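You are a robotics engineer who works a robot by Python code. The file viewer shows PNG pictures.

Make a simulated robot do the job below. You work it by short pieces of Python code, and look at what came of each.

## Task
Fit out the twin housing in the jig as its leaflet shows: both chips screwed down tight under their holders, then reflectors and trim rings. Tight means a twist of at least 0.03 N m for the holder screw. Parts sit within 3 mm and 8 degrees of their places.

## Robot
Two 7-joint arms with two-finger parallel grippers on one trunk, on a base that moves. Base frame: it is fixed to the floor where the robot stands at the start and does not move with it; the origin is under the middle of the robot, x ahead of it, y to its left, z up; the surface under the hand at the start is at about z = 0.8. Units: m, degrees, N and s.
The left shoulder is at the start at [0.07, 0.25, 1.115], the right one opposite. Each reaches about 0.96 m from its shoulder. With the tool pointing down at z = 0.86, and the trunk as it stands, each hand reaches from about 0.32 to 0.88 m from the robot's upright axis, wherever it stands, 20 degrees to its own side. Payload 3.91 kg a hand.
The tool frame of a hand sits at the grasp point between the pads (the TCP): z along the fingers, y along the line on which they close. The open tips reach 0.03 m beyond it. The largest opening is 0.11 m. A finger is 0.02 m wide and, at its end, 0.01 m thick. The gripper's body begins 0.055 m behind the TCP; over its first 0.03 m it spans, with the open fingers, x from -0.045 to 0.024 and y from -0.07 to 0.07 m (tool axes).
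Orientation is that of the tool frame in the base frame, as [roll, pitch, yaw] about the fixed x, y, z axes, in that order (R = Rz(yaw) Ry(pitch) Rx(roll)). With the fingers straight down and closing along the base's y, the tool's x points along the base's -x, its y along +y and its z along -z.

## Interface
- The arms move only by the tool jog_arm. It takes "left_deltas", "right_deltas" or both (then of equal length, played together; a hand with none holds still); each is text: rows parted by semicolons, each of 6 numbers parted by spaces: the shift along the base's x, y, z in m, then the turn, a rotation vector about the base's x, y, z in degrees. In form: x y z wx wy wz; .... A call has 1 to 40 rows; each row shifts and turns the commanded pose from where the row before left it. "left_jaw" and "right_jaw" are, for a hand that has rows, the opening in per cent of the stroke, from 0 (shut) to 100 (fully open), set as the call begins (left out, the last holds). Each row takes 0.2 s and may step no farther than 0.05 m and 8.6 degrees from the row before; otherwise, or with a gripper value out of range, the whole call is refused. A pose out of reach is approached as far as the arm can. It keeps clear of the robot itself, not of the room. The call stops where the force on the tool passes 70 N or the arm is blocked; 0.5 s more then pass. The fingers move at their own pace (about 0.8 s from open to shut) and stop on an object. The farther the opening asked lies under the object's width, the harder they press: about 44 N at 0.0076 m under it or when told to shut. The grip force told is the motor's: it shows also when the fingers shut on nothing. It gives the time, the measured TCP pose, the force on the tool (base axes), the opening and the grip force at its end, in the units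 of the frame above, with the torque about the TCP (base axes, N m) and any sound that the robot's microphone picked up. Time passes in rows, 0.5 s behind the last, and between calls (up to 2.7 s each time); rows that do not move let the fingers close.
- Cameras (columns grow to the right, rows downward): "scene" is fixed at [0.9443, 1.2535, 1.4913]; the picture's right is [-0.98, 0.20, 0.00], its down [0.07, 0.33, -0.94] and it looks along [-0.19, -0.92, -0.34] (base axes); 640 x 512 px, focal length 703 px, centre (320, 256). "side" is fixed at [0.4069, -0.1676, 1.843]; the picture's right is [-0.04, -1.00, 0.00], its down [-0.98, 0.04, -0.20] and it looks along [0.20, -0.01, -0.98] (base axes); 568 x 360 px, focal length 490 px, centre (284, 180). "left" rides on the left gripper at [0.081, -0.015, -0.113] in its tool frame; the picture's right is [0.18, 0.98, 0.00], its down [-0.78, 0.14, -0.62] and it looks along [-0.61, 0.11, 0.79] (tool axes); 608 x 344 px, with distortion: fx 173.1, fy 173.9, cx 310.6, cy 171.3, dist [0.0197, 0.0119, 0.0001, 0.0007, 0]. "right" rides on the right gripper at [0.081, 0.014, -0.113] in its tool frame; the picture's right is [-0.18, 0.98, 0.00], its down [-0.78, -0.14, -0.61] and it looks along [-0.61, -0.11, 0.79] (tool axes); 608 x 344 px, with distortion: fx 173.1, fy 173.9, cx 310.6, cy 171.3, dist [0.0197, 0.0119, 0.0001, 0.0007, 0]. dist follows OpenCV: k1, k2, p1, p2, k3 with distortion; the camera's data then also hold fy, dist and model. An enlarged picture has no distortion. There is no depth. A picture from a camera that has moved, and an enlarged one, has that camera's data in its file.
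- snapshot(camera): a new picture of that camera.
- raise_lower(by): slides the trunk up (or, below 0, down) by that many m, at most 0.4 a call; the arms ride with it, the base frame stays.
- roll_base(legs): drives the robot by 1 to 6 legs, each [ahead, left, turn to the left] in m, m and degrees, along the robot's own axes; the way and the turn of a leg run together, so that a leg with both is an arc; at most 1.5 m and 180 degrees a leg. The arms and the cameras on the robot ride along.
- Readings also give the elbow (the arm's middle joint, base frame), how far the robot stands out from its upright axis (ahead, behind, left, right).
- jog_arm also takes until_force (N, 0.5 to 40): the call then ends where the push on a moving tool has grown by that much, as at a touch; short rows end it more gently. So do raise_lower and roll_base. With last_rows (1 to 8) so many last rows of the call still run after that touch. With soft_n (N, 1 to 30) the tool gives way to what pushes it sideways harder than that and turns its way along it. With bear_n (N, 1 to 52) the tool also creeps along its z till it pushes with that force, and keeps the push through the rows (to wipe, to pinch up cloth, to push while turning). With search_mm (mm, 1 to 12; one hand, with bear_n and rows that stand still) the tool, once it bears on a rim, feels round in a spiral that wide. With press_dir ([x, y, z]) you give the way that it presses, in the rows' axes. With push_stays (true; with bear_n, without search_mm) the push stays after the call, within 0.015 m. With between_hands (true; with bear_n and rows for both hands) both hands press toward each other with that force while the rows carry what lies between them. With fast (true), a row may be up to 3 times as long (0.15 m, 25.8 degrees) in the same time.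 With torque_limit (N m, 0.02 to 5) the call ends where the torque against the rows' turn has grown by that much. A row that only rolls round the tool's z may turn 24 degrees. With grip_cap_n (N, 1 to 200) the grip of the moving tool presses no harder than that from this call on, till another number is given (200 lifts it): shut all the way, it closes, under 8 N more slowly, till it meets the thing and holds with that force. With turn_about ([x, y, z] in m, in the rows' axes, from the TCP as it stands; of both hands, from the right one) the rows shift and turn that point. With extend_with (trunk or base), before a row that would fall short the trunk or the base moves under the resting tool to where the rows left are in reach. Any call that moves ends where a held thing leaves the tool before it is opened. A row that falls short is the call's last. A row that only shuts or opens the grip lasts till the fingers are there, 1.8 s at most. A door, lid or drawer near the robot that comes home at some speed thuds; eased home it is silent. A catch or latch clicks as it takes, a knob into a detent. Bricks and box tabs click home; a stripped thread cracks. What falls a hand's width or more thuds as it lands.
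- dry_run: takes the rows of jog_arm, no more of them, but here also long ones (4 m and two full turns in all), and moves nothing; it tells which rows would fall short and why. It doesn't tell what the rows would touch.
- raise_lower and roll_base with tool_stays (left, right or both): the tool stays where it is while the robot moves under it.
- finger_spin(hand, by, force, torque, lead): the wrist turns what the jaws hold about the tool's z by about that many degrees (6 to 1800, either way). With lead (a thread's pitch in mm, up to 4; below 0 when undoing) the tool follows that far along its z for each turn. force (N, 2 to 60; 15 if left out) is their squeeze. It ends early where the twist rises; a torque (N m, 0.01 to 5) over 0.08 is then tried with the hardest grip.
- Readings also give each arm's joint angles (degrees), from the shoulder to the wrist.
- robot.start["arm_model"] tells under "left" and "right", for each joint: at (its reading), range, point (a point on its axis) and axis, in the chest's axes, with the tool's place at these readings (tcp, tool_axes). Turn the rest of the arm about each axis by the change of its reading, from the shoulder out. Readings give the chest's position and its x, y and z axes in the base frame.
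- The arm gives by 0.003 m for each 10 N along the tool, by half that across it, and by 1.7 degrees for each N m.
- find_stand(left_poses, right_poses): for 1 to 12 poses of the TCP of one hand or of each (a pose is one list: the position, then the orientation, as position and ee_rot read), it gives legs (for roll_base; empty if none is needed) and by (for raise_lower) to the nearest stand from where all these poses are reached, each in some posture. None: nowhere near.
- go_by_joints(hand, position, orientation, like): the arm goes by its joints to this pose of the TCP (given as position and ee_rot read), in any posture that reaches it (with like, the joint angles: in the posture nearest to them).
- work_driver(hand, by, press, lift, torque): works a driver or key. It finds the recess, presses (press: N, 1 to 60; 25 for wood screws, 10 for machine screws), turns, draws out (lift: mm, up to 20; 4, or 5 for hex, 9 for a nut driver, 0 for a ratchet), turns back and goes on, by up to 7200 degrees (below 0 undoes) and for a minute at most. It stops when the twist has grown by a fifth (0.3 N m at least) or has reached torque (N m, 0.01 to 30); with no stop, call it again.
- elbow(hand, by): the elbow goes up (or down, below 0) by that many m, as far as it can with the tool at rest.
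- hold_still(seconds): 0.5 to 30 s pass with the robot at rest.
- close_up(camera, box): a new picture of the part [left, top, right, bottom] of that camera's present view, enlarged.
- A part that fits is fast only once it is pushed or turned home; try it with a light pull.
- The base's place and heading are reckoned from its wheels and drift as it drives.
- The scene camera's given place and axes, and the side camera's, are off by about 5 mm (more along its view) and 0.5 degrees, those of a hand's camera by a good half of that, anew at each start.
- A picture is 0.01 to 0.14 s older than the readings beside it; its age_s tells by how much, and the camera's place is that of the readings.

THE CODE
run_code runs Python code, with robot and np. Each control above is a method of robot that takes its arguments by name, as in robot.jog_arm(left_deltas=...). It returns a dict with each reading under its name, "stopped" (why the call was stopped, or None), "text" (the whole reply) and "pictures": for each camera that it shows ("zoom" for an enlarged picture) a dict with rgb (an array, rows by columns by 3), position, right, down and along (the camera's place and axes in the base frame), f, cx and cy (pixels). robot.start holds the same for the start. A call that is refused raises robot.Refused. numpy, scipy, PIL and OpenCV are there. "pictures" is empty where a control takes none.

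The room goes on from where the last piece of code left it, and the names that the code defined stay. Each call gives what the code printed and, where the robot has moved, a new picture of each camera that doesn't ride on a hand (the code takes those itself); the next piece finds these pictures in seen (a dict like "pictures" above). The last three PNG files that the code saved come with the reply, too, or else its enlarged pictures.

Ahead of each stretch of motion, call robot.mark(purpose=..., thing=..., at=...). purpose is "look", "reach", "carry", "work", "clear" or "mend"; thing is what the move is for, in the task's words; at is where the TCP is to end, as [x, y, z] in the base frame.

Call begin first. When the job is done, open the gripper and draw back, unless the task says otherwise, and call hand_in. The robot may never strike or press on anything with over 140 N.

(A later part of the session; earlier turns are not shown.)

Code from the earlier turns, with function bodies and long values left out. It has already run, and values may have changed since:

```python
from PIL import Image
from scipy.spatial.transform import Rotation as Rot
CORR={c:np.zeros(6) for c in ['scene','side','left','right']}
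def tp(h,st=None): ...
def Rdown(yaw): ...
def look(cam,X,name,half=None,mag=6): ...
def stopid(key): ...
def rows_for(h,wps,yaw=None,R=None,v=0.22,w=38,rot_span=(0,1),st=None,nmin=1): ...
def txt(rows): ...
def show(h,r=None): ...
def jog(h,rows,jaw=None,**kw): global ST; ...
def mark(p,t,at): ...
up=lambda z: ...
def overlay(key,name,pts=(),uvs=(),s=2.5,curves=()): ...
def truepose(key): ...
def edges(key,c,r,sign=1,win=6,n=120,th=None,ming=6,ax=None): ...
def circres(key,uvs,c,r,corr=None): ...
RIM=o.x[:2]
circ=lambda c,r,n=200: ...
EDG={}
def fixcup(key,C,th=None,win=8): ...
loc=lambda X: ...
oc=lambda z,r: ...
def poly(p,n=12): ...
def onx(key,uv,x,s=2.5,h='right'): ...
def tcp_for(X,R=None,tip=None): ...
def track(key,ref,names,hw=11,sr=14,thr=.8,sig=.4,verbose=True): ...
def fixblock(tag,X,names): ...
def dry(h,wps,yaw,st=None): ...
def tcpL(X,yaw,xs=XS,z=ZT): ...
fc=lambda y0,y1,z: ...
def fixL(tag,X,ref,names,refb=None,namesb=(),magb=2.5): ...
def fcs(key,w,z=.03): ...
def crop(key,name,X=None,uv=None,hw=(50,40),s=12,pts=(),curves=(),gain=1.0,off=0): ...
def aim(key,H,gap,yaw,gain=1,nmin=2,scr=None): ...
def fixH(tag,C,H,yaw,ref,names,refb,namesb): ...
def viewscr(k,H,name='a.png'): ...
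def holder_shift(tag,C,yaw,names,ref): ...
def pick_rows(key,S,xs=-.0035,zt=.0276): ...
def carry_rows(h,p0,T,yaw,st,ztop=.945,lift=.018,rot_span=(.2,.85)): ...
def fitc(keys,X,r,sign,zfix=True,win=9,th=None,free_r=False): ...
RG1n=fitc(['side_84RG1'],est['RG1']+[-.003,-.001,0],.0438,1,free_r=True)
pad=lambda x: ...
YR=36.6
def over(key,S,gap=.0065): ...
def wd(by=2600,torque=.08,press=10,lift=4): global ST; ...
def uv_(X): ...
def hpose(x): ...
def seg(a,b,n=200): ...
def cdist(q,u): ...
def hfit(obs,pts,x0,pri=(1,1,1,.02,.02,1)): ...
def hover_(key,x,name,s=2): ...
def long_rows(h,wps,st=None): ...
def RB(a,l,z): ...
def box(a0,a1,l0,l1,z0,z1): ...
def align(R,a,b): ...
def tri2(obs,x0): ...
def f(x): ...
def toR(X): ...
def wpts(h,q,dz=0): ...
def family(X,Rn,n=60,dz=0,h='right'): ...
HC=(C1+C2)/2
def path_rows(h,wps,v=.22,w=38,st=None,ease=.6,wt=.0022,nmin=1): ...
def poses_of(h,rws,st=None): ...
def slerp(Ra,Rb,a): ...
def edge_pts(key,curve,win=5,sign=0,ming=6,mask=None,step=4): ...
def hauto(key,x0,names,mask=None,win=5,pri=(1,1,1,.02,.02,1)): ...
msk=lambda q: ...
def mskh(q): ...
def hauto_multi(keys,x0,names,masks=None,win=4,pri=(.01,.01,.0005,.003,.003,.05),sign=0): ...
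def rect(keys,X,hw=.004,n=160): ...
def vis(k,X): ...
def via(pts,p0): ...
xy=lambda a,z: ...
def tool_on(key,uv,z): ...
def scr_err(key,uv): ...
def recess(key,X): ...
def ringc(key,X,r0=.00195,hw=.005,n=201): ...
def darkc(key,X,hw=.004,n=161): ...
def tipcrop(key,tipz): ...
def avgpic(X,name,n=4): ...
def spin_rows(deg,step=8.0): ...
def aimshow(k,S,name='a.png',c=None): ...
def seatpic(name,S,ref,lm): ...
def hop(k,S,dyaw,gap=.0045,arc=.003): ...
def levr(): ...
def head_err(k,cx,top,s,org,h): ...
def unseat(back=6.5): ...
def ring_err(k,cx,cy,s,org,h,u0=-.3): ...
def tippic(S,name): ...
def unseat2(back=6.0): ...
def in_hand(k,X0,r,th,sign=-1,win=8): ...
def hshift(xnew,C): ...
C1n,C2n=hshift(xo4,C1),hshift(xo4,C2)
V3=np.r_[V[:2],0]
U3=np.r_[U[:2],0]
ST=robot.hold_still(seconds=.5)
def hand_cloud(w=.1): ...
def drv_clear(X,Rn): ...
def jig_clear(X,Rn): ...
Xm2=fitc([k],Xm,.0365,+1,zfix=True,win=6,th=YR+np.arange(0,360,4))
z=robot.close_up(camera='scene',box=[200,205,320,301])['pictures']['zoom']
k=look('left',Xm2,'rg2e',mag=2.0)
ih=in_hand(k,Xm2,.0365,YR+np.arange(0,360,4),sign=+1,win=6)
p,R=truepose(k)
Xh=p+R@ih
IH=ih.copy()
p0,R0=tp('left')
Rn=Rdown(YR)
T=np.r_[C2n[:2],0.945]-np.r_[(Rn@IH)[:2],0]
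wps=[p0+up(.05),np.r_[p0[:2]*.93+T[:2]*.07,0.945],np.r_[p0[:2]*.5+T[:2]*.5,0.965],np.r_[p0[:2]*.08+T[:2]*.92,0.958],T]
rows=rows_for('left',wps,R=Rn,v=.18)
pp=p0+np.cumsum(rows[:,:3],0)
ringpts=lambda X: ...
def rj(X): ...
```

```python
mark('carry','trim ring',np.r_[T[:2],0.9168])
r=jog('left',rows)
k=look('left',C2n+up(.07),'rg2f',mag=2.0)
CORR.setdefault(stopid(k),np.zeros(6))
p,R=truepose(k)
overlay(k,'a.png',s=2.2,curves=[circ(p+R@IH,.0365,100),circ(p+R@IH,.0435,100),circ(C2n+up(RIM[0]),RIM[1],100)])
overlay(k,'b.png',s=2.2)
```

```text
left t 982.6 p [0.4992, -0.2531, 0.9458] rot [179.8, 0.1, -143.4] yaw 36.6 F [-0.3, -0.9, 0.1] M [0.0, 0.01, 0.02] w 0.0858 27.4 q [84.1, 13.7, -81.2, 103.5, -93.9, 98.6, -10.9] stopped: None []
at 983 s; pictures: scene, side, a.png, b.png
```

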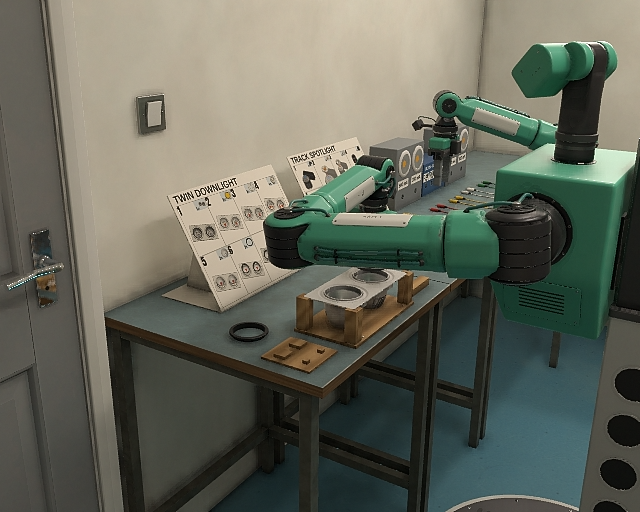

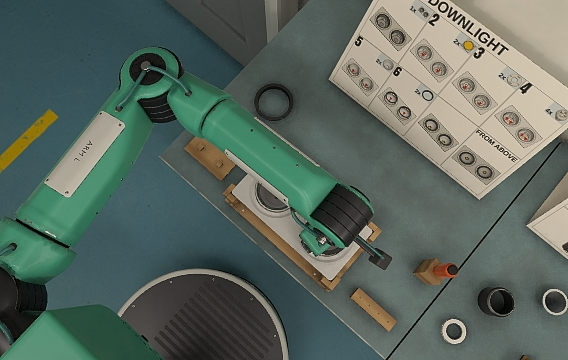

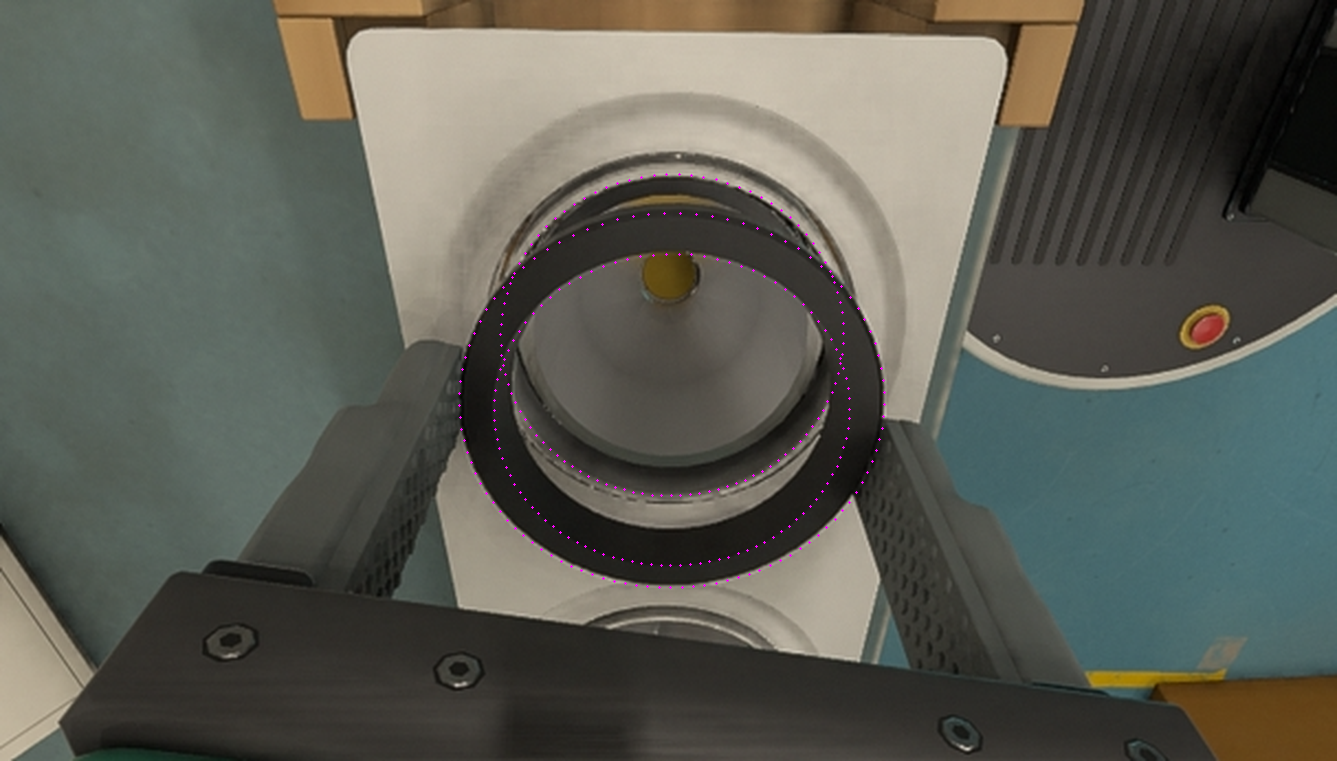

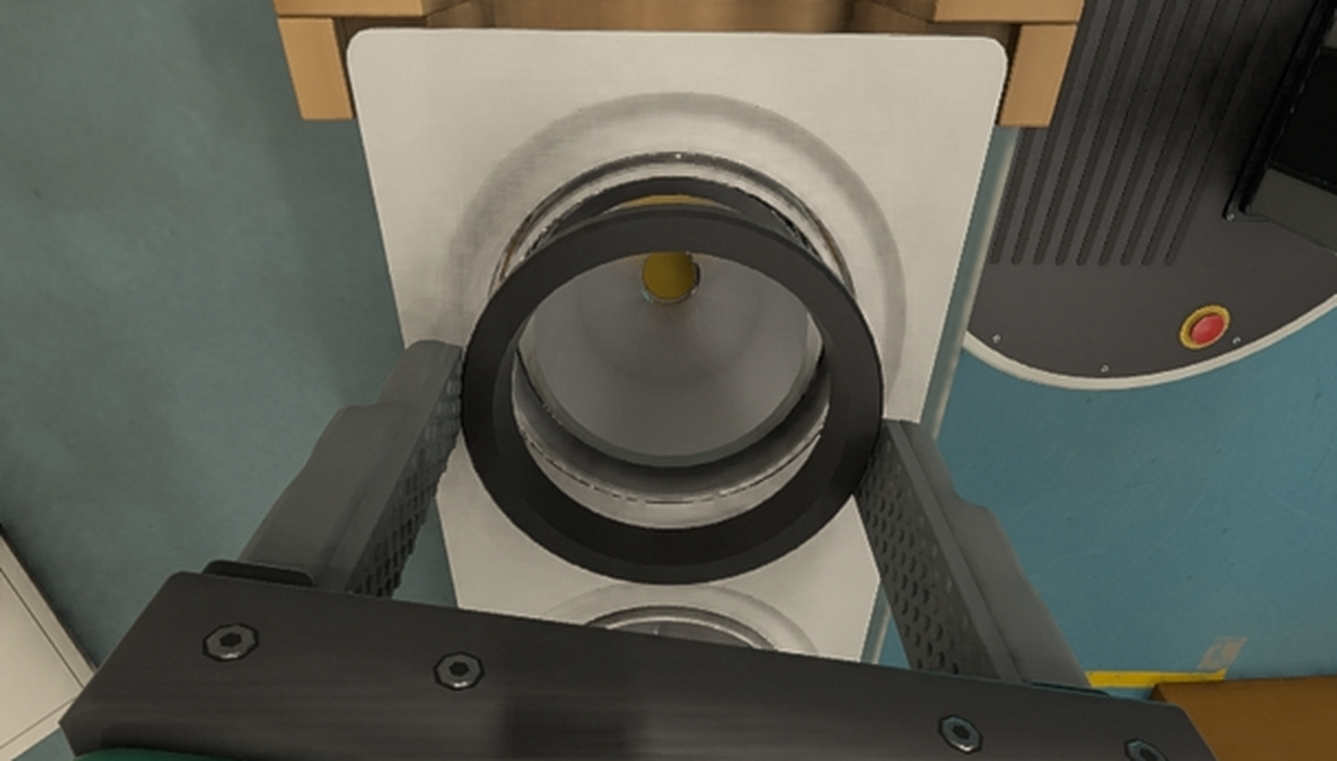

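```python
k=look('left',C2n+up(.07),'rg2g',mag=2.6)
fixcup(k,C2n,th=YR+np.arange(148,233,2),win=5)
pt,Rt_=truepose(k)
e=pt+Rt_@IH-C2n; print('ring top - cup floor',e*1000,'tool',Rt_.T@e*1000)
overlay(k,'a.png',s=2.2,curves=[circ(pt+Rt_@IH,.0365,100),circ(pt+Rt_@IH,.0435,100),circ(C2n+up(RIM[0]),RIM[1],100),circ(C2n+up(RIM[0]),.0445,100)],uvs=EDG[k])
# ring check from the near inner edge and far outer edge
E1=edges(k,pt+Rt_@IH,.0365,sign=-1,win=5,th=YR+np.arange(150,231,3),ming=2); print(len(E1),np.median(circres(k,E1,pt+Rt_@IH,.0365)))
E2=edges(k,pt+Rt_@IH,.043,sign=1,win=5,th=YR+np.arange(-40,61,3),ming=2); print(len(E2),np.median(circres(k,E2,pt+Rt_@IH,.043)))
```

```text
fixcup [ 0.1  -0.2  -0.03] [0.01 0.01 0.  ] 43 0.11 C in tool [  1.42   0.39 118.42] [ 179.86    0.08 -143.41]
ring top - cup floor [ 0.6808  0.3117 92.316 ] tool [ -0.8539   0.0707 -92.3151]
27 1.2966824946881659
34 -0.6633817729153402
at 983 s; pictures: a.png
```

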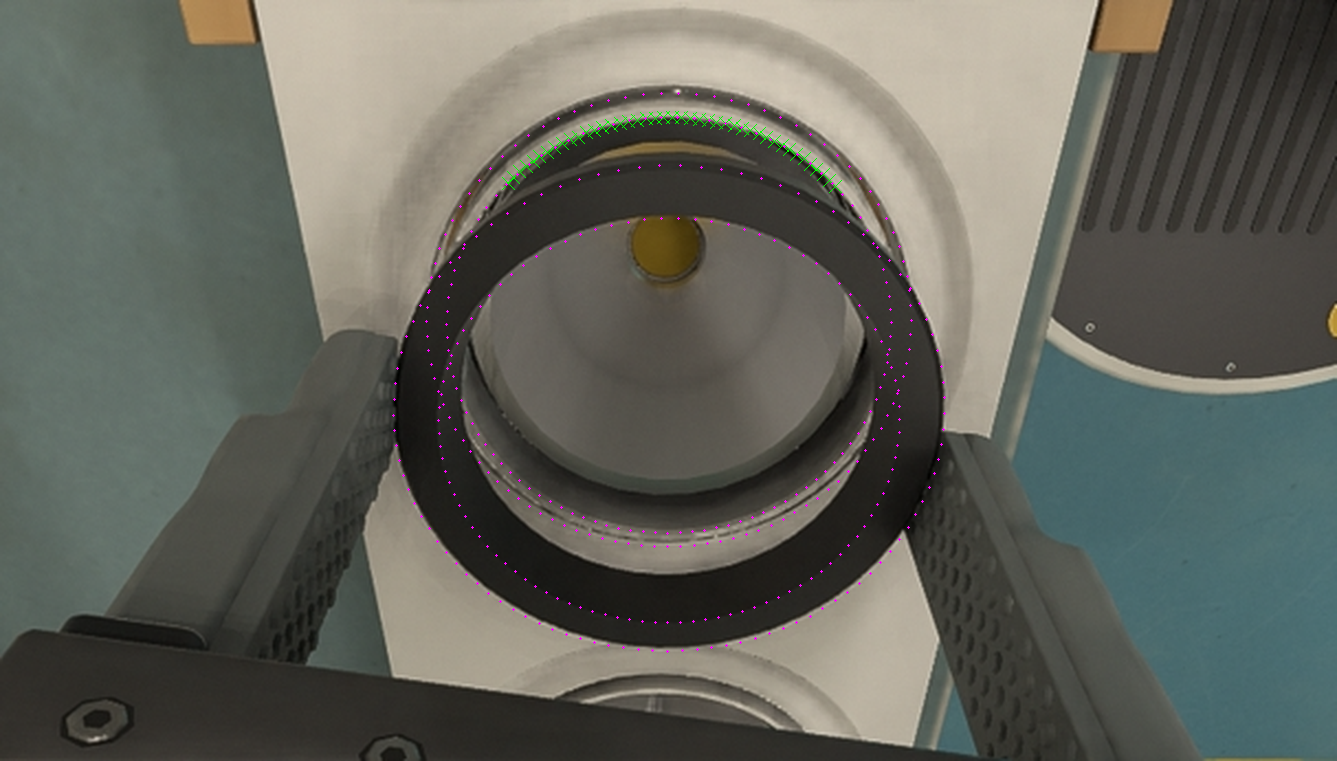

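```python
IH=IH+np.array([.0003,0,0])
e=pt+Rt_@IH-C2n
rv=Rot.from_matrix(Rdown(YR)@Rt_.T).as_rotvec(degrees=True); print(rv)
rows=[np.r_[-e[:2]/2,-.005,rv/2],np.r_[-e[:2]/2,-.005,rv/2],[0,0,-.004,0,0,0],[0,0,-.003,0,0,0]]+[[0,0,-.002,0,0,0]]*2+[[0,0,-.0012,0,0,0]]*9
r=jog('left',np.array(rows),until_force=4)
print(r['text'][:600])
k=look('left',C2n+up(.06),'rg2h',mag=2.3); CORR.setdefault(stopid(k),np.zeros(6))
pt,Rt_=truepose(k); print((pt+Rt_@IH-C2n)*1000)
overlay(k,'a.png',s=2.2,curves=[circ(pt+Rt_@IH,.0365,100),circ(pt+Rt_@IH,.0435,100),circ(C2n+up(RIM[0]),.0445,100)])
```

```text
[-0.1577 -0.0231  0.0076]
left t 986.1 p [0.4992, -0.2539, 0.9171] rot [179.8, 0.1, -143.4] yaw 36.6 F [-0.7, 1.1, 0.2] M [0.05, -0.01, 0.0] w 0.0858 28.2 q [82.0, 14.0, -83.1, 103.5, -96.5, 96.6, -11.2] stopped: stopped in row 15 (left hand): the force on the tool changed by as much as was asked; the commanded pose now lies on the row's line, as far along as the tool got [('heard', 'snap')]
time_s: 986.1
left_position: [0.4992, -0.2539, 0.9171]
left_ee_rot: [179.8, 0.1, -143.4]
left_force: [-0.7, 1.1, 0.2]
left_moment: [0.05, -0.01, 0.0]
left_grip_width: 0.0858
left_grasp_force: 28.2
left_joint angles: [82.0, 14.0, -83.1, 103.5, -96.5, 96.6, -11.2]
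left_elbow: [0.7313, 0.0372, 1.0683]
right_position: [0.2107, -0.5737, 1.0512]
right_ee_rot: [-179.7, 0.0, -43.5]
right_force: [-0.8, -0.2, -0.4]
right_moment: [-0.06, 0.01, -0.02]
right_grip_width: 0.0496
right_grasp_force: 0.1
right_joint angles: [91.0, 76.1, -72.4, 105.9, 95.6, -107.5, -149.3]
right_elbow: [-0.1335, -0.4748, 1.1304]
[ 0.0459  0.8347 62.5773]
at 986 s; pictures: scene, side, a.png
```

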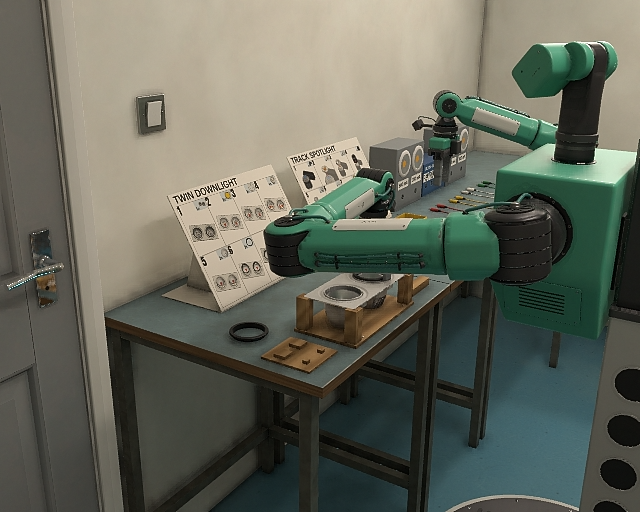

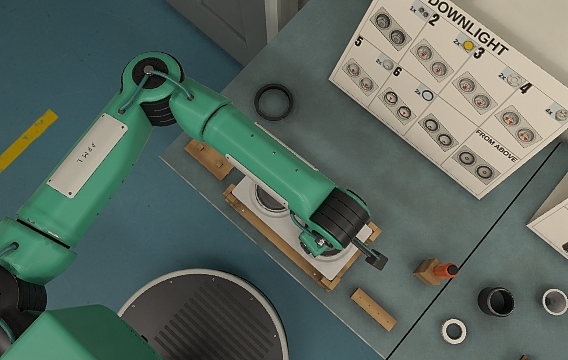

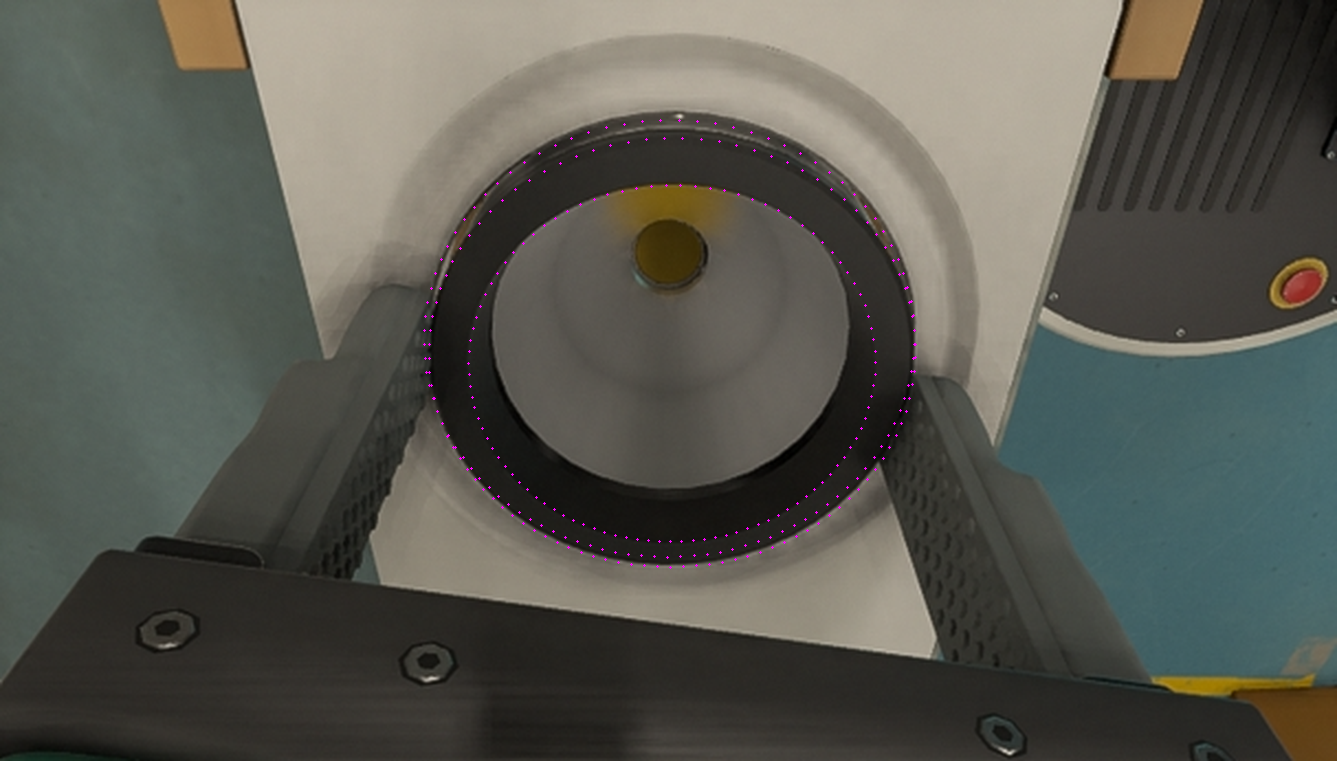

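```python
mark('work','trim ring',tp('left')[0])
r=jog('left',np.array([[0,0,.0003,0,0,0]]*5),until_force=2.0)
r=robot.hold_still(seconds=0.6); ST=r; show('left')
k=look('left',C2n+up(.06),'rg2i',mag=2.3); CORR.setdefault(stopid(k),np.zeros(6))
pt,Rt_=truepose(k); print((pt+Rt_@IH-C2n)*1000)
overlay(k,'a.png',s=2.2,curves=[circ(pt+Rt_@IH,.0365,100),circ(pt+Rt_@IH,.0435,100),circ(C2n+up(RIM[0]),.0445,100)])
```

```text
left t 987.7 p [0.4995, -0.2543, 0.9171] rot [179.8, 0.1, -143.3] yaw 36.7 F [-0.7, 0.6, -0.8] M [0.01, -0.02, 0.08] w 0.0858 27.4 q [82.0, 14.0, -83.1, 103.5, -96.5, 96.6, -11.2] stopped: stopped in row 5 (left hand): the force on the tool changed by as much as was asked; the commanded pose now lies on the row's line, as far along as the tool got []
left t 988.3 p [0.4995, -0.2543, 0.9171] rot [179.8, 0.1, -143.3] yaw 36.7 F [-1.0, 0.0, -0.8] M [-0.01, 0.0, 0.09] w 0.0858 27.8 q [82.0, 14.0, -83.1, 103.5, -96.5, 96.6, -11.2] stopped: None []
[ 0.2163  0.5657 62.5821]
at 988 s; pictures: scene, side, a.png
```

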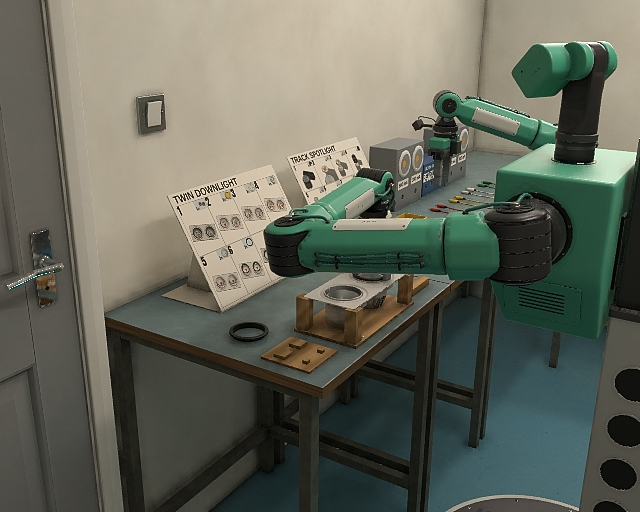

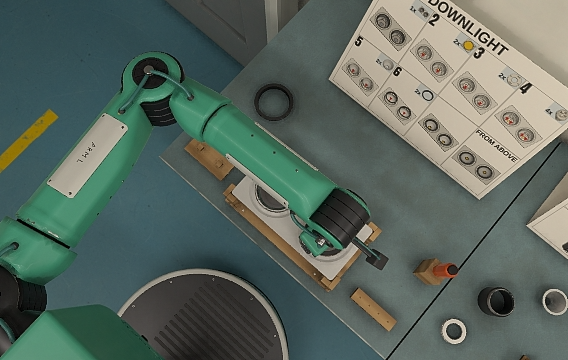

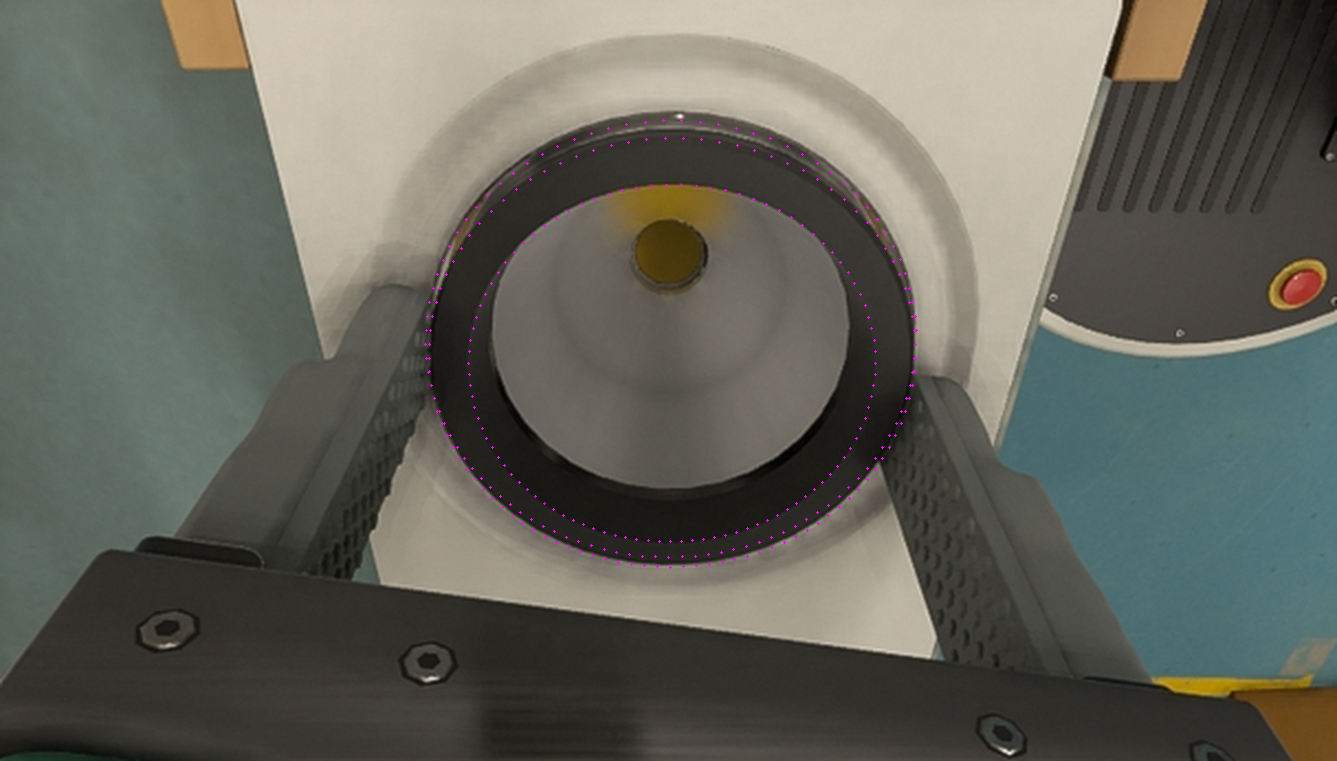

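```python
p0,R0=tp('left')
mark('clear','trim ring',p0+up(.03))
r=jog('left',np.zeros((2,6)),jaw=0.1)
# RG1 from the fixed side camera
ks=look('side',RG1n,'rg1s',mag=6)
overlay(ks,'a.png',s=2,curves=[circ(RG1n,.0365,60),circ(RG1n,.0435,60)])
p0,R0=tp('left'); Rn=Rdown(YR)
T=np.r_[RG1n[:2],0.8524]
wps=[p0+up(.02),np.r_[p0[:2]*.88+T[:2]*.12,0.955],np.r_[p0[:2]*.45+T[:2]*.55,0.958],np.r_[p0[:2]*.1+T[:2]*.9,0.925],np.r_[T[:2],0.875],T]
rows=rows_for('left',wps,R=Rn,v=.2)
pp=p0+np.cumsum(rows[:,:3],0)
for x in pp: print(x.round(3),round(jig_clear(x,Rn),3))
print(robot.dry_run(left_deltas=txt(rows))['text'][:400])
```

```text
left t 989.0 p [0.4988, -0.2539, 0.9159] rot [179.8, 0.2, -143.3] yaw 36.7 F [-0.5, -0.2, -0.1] M [-0.01, 0.0, -0.03] w 0.0998 0.0 q [82.0, 13.8, -83.1, 103.4, -96.5, 96.7, -11.1] stopped: None []
[ 0.499 -0.254  0.933] 0.016
[ 0.51  -0.25   0.948] 0.031
[ 0.54  -0.241  0.955] 0.038
[ 0.571 -0.231  0.957] 0.04
[ 0.607 -0.22   0.958] 0.041
[ 0.645 -0.208  0.958] 0.041
[ 0.682 -0.196  0.957] 0.04
[ 0.721 -0.183  0.948] 0.031
[ 0.754 -0.173  0.934] 0.031
[ 0.778 -0.165  0.917] 0.05
[ 0.795 -0.16   0.891] 0.067
[ 0.799 -0.159  0.869] 0.067
[ 0.799 -0.159  0.852] 0.06
every row is in reach
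at 989 s; pictures: scene, side, a.png
```

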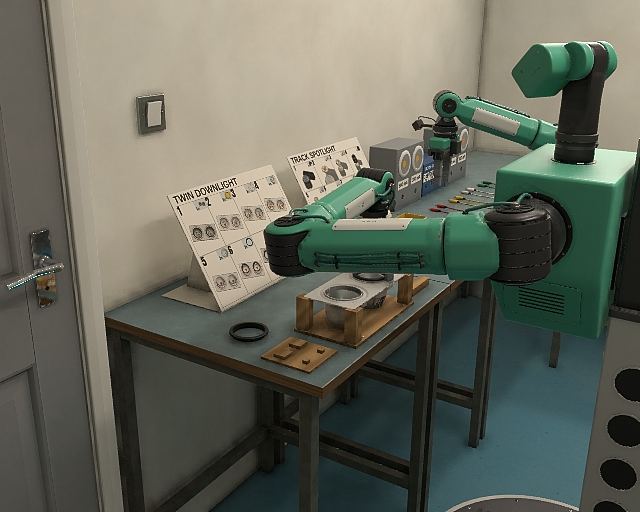

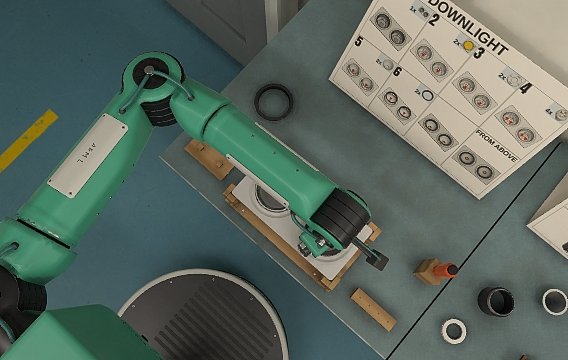

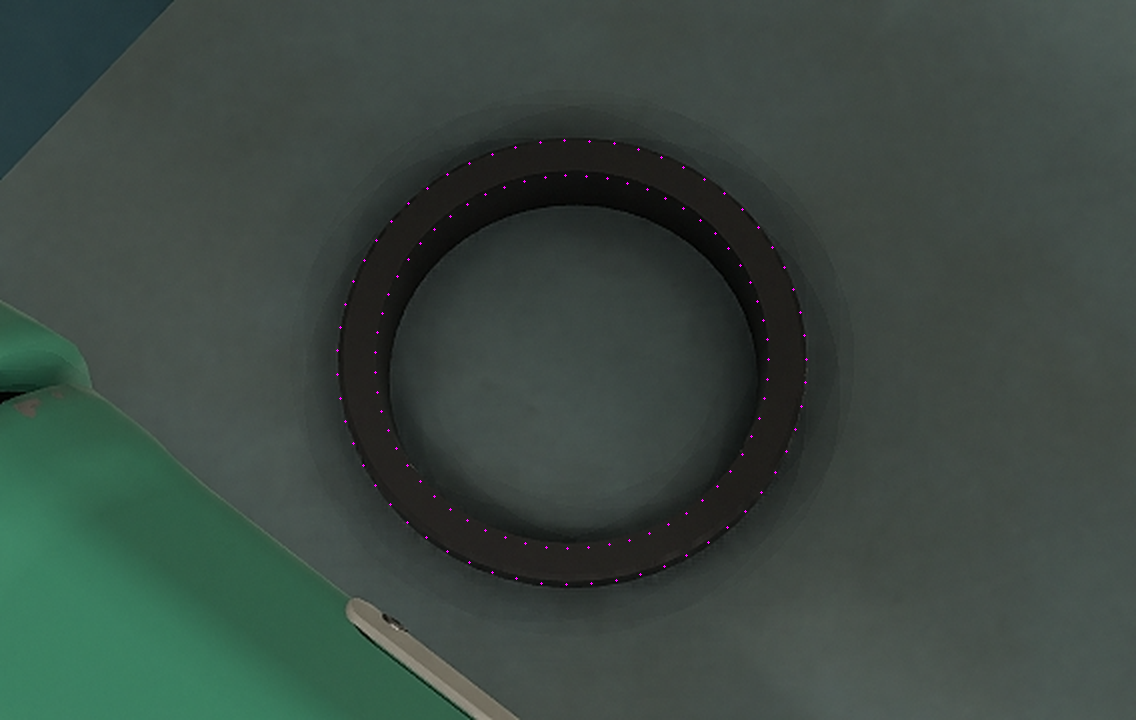

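```python
T=np.r_[RG1n[:2]+np.array([.0005,0]),0.8395]
wps=[p0+up(.02),np.r_[p0[:2]*.88+T[:2]*.12,0.955],np.r_[p0[:2]*.45+T[:2]*.55,0.958],np.r_[p0[:2]*.1+T[:2]*.9,0.925],np.r_[T[:2],0.875],np.r_[T[:2],0.855]]
rows=rows_for('left',wps,R=Rn,v=.2)
rows=np.r_[rows,[[0,0,-.009,0,0,0],[0,0,-.0045,0,0,0],[0,0,-.002,0,0,0]]]
mark('reach','trim ring',np.r_[T[:2],0.837])
r=jog('left',rows)
k=look('left',RG1n,'rg1a',mag=2.0); CORR.setdefault(stopid(k),np.zeros(6))
ih=in_hand(k,RG1n,.0365,YR+np.arange(0,360,4),sign=+1,win=7)
p,R=truepose(k); Xh=p+R@ih
overlay(k,'a.png',s=2.2,curves=[circ(Xh,.0365,100),circ(Xh,.0435,100)]+fcs(k,ST['left_grip_width']/2))
```

```text
left t 992.8 p [0.7987, -0.1579, 0.8385] rot [-179.8, -0.1, -143.4] yaw 36.6 F [0.1, 0.3, 0.1] M [0.02, -0.04, -0.03] w 0.0998 0.1 q [75.6, 40.8, -81.9, 89.4, -101.0, 88.1, -52.0] stopped: None []
[ 799.1 -158.4  810.3] 36.5 [68] 0.08
in hand [-0.77 -0.36 28.44]
at 993 s; pictures: scene, side, a.png
```

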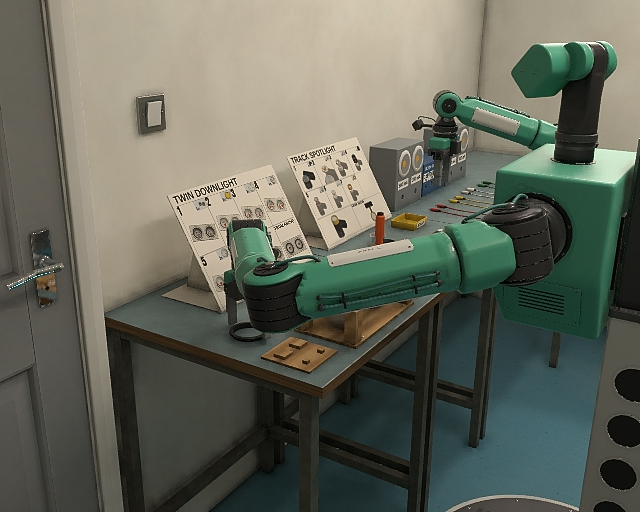

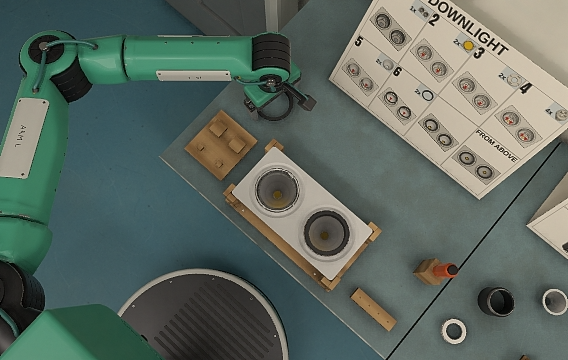

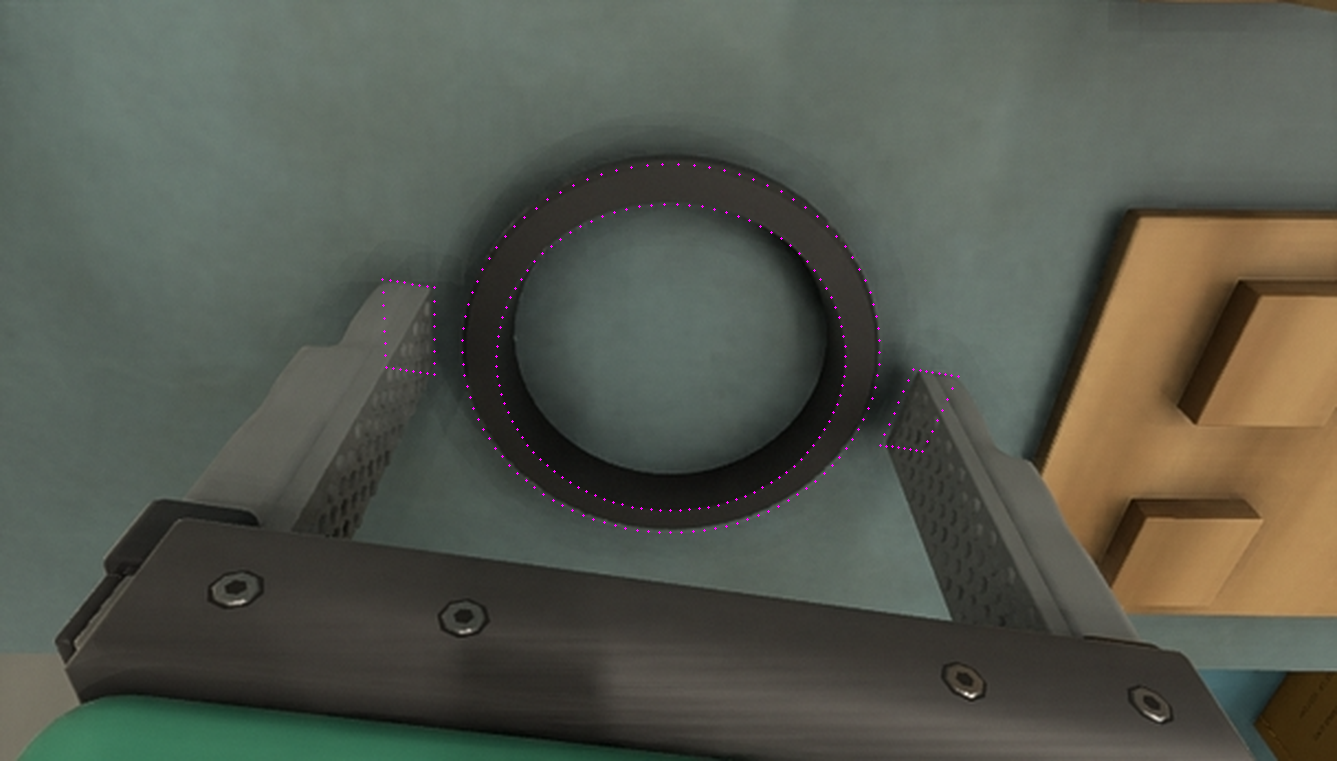

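```python
d=R@(ih-np.array([0.0002,0.0003,0.0262])); print(d*1000)
r=jog('left',np.array([np.r_[d*.6,0,0,0],np.r_[d*.4,0,0,0]]))
r=jog('left',np.zeros((3,6)),jaw=0.0,grip_cap_n=30)
k=look('left',RG1n,'rg1b',mag=2.0)
ih=in_hand(k,RG1n,.0365,YR+np.arange(0,360,4),sign=+1,win=7)
p,R=truepose(k); Xh=p+R@ih
overlay(k,'a.png',s=2.2,curves=[circ(Xh,.0365,100),circ(Xh,.0435,100)]+fcs(k,ST['left_grip_width']/2))
ks=look('side',(C1n+C2n)/2+up(.06),'h_s',mag=2.6)
overlay(ks,'b.png',s=2,curves=[circ(C2n+up(.0635),.0365,40),circ(C2n+up(.0635),.0435,40),circ(C1n+up(RIM[0]),RIM[1],40)])
```

```text
[ 1.1769  0.0386 -2.2348]
left t 993.5 p [0.801, -0.1597, 0.8371] rot [-179.9, -0.1, -143.4] yaw 36.6 F [0.2, 0.0, -0.7] M [-0.02, -0.02, 0.02] w 0.0998 0.1 q [75.5, 40.7, -81.9, 89.0, -101.1, 87.9, -52.3] stopped: None []
left t 995.1 p [0.8, -0.1585, 0.8369] rot [-179.7, -0.1, -143.4] yaw 36.6 F [-0.7, -0.1, -0.5] M [0.0, 0.05, -0.01] w 0.0843 26.4 q [75.5, 40.8, -81.9, 89.0, -101.0, 88.0, -52.4] stopped: None []
[ 800.5 -158.4  810.9] 36.5 [64] 0.13
in hand [ 0.14  0.48 26.6 ]
at 995 s; pictures: scene, side, a.png, b.png
```

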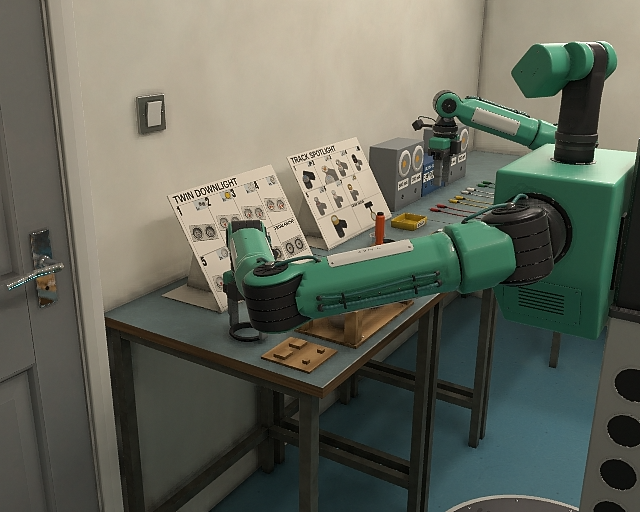

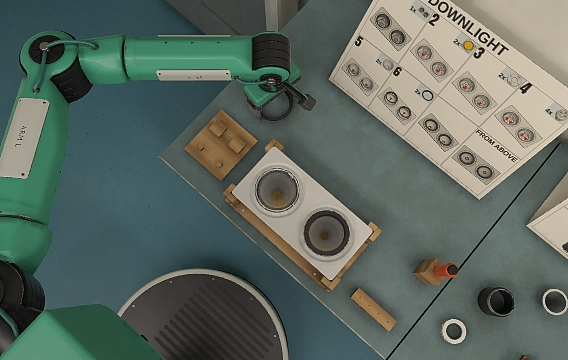

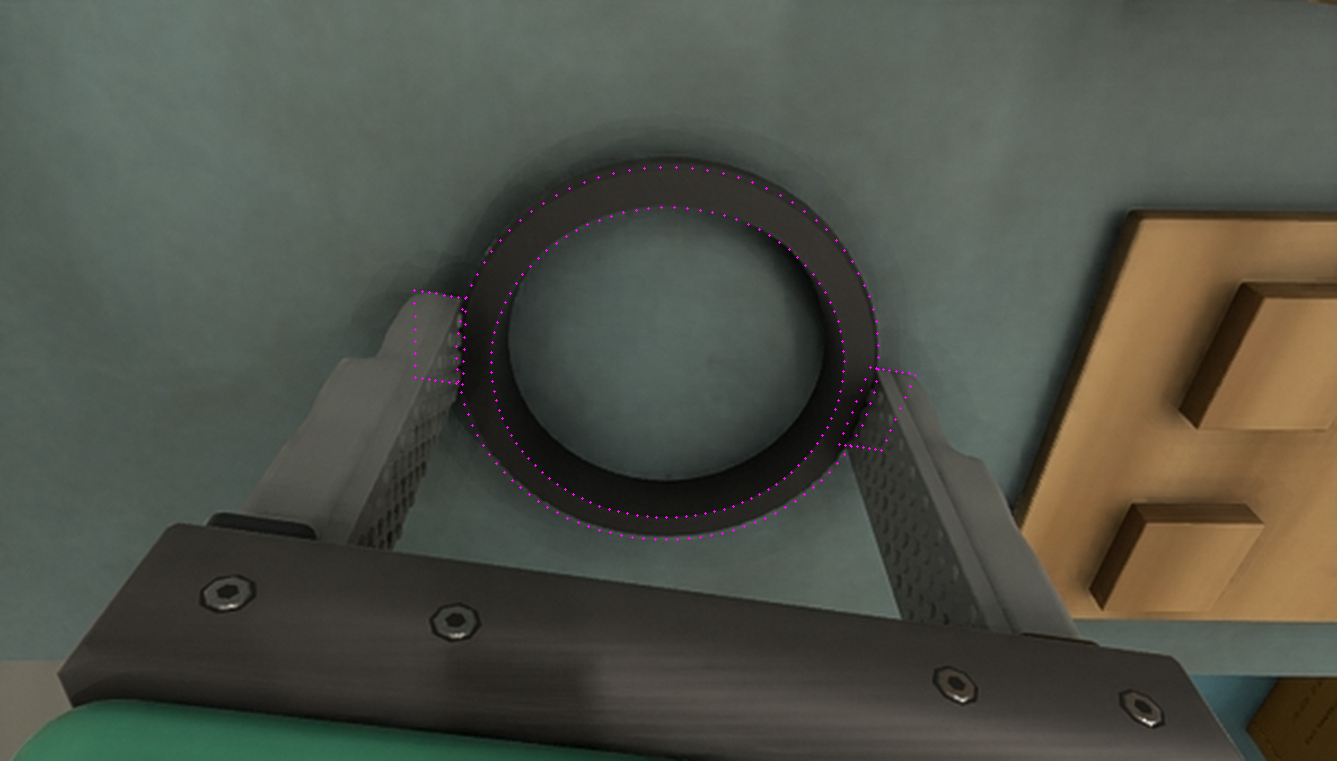

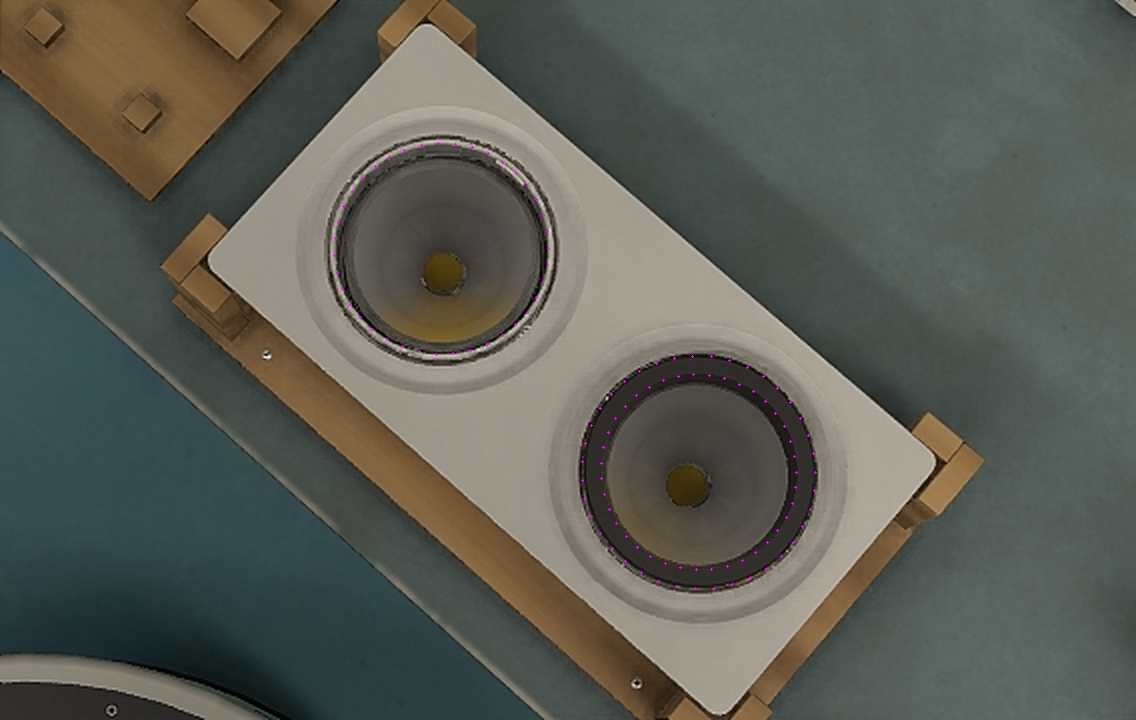

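```python
IH=ih.copy()
p0,R0=tp('left'); Rn=Rdown(YR)
T=np.r_[C1n[:2],0.945]-np.r_[(Rn@IH)[:2],0]
wps=[p0+up(.035),np.r_[p0[:2]*.88+T[:2]*.12,0.93],np.r_[p0[:2]*.5+T[:2]*.5,0.96],np.r_[p0[:2]*.08+T[:2]*.92,0.956],T]
rows=rows_for('left',wps,R=Rn,v=.18)
pp=p0+np.cumsum(rows[:,:3],0)
cl=[(round(jig_clear(x,Rn),3),round(rj(x),3)) for x in pp]; print(cl)
dr=robot.dry_run(left_deltas=txt(rows))['text']; print(dr[:200])
assert min(min(c) for c in cl)>.018 and 'every row' in dr
mark('carry','trim ring',np.r_[T[:2],0.9168])
r=jog('left',rows)
k=look('left',C1n+up(.07),'rg1c',mag=2.6)
fixcup(k,C1n,th=YR+np.arange(148,233,2),win=7)
pt,Rt_=truepose(k)
e=pt+Rt_@IH-C1n; print('ring top - cup floor',e*1000,'tool',Rt_.T@e*1000)
overlay(k,'a.png',s=2.2,curves=[circ(pt+Rt_@IH,.0365,100),circ(pt+Rt_@IH,.0435,100),circ(C1n+up(RIM[0]),RIM[1],100),circ(C1n+up(RIM[0]),.0445,100)],uvs=EDG[k])
E1=edges(k,pt+Rt_@IH,.0365,sign=-1,win=5,th=YR+np.arange(150,231,3),ming=2); print(len(E1),np.median(circres(k,E1,pt+Rt_@IH,.0365)))
E2=edges(k,pt+Rt_@IH,.043,sign=1,win=5,th=YR+np.arange(-40,61,3),ming=2); print(len(E2),np.median(circres(k,E2,pt+Rt_@IH,.043)))
```

```text
[(np.float64(0.06), np.float64(0.061)), (np.float64(0.069), np.float64(0.061)), (np.float64(0.068), np.float64(0.057)), (np.float64(0.057), np.float64(0.043)), (np.float64(0.048), np.float64(0.031)), (np.float64(0.042), np.float64(0.028)), (np.float64(0.043), np.float64(0.035)), (np.float64(0.043), np.float64(0.035)), (np.float64(0.042), np.float64(0.034)), (np.float64(0.04), np.float64(0.033)), (np.float64(0.037), np.float64(0.029)), (np.float64(0.028), np.float64(0.02))]
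every row is in reach
left t 998.7 p [0.588, -0.161, 0.9433] rot [-179.7, -0.1, -143.4] yaw 36.6 F [-0.6, -1.1, 0.5] M [0.01, -0.04, 0.01] w 0.0843 26.2 q [81.9, 32.4, -78.9, 115.1, -93.8, 98.7, -18.2] stopped: None []
fixcup [1.3  0.04 0.13] [-0.    0.02  0.  ] 43 0.12 C in tool [  0.28   1.34 117.09] [-179.88   -0.12 -143.38]
ring top - cup floor [ 0.6546 -0.3435 90.4938] tool [ -0.1369  -0.86   -90.4926]
27 1.3148644584239426
34 -1.1578087223921016
at 999 s; pictures: scene, side, a.png
```

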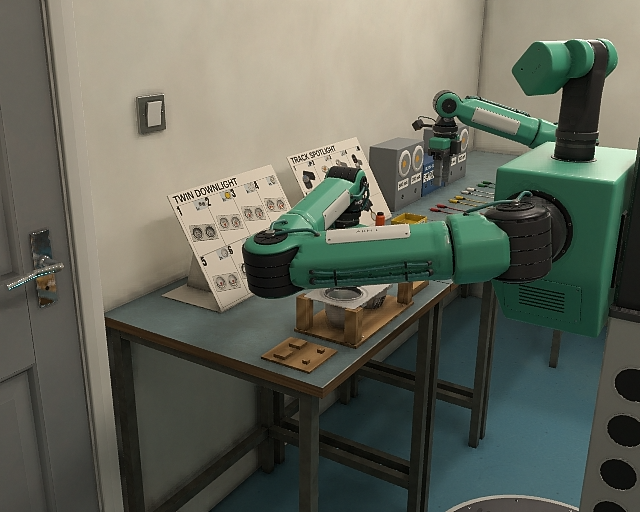

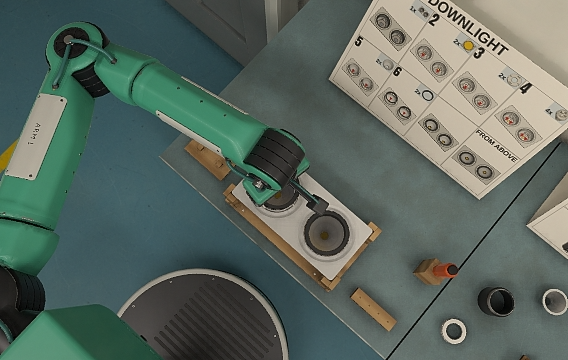

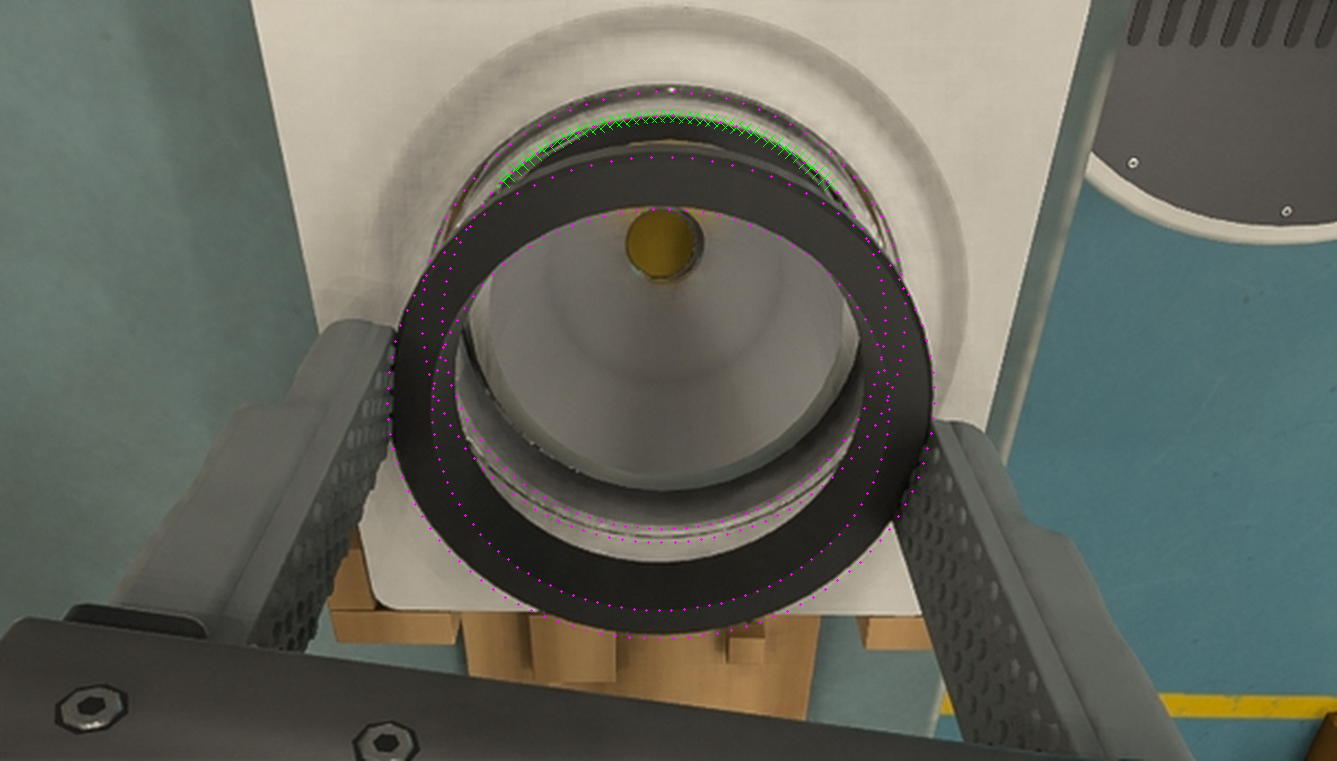

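```python
IH=IH+np.array([.0003,0,0])
e=pt+Rt_@IH-C1n
rv=Rot.from_matrix(Rdown(YR)@Rt_.T).as_rotvec(degrees=True); print(rv)
rows=[np.r_[-e[:2]/2,-.005,rv/2],np.r_[-e[:2]/2,-.005,rv/2],[0,0,-.004,0,0,0],[0,0,-.002,0,0,0]]+[[0,0,-.002,0,0,0]]*2+[[0,0,-.0012,0,0,0]]*10
r=jog('left',np.array(rows),until_force=4)
k=look('left',C1n+up(.06),'rg1d',mag=2.3); CORR.setdefault(stopid(k),np.zeros(6))
pt,Rt_=truepose(k); print((pt+Rt_@IH-C1n)*1000)
overlay(k,'a.png',s=2.2,curves=[circ(pt+Rt_@IH,.0365,100),circ(pt+Rt_@IH,.0435,100),circ(C1n+up(RIM[0]),.0445,100)])
```

```text
[ 0.1678 -0.0201 -0.0199]
left t 1002.5 p [0.5885, -0.161, 0.9169] rot [-179.9, 0.3, -143.3] yaw 36.7 F [-0.1, 3.0, 0.2] M [-0.03, -0.02, 0.0] w 0.0843 26.3 q [79.7, 32.4, -80.7, 115.0, -96.7, 97.2, -18.5] stopped: stopped in row 16 (left hand): the force on the tool changed by as much as was asked; the commanded pose now lies on the row's line, as far along as the tool got [('heard', 'snap')]
[ 0.1869  0.9996 64.2195]
at 1003 s; pictures: scene, side, a.png
```

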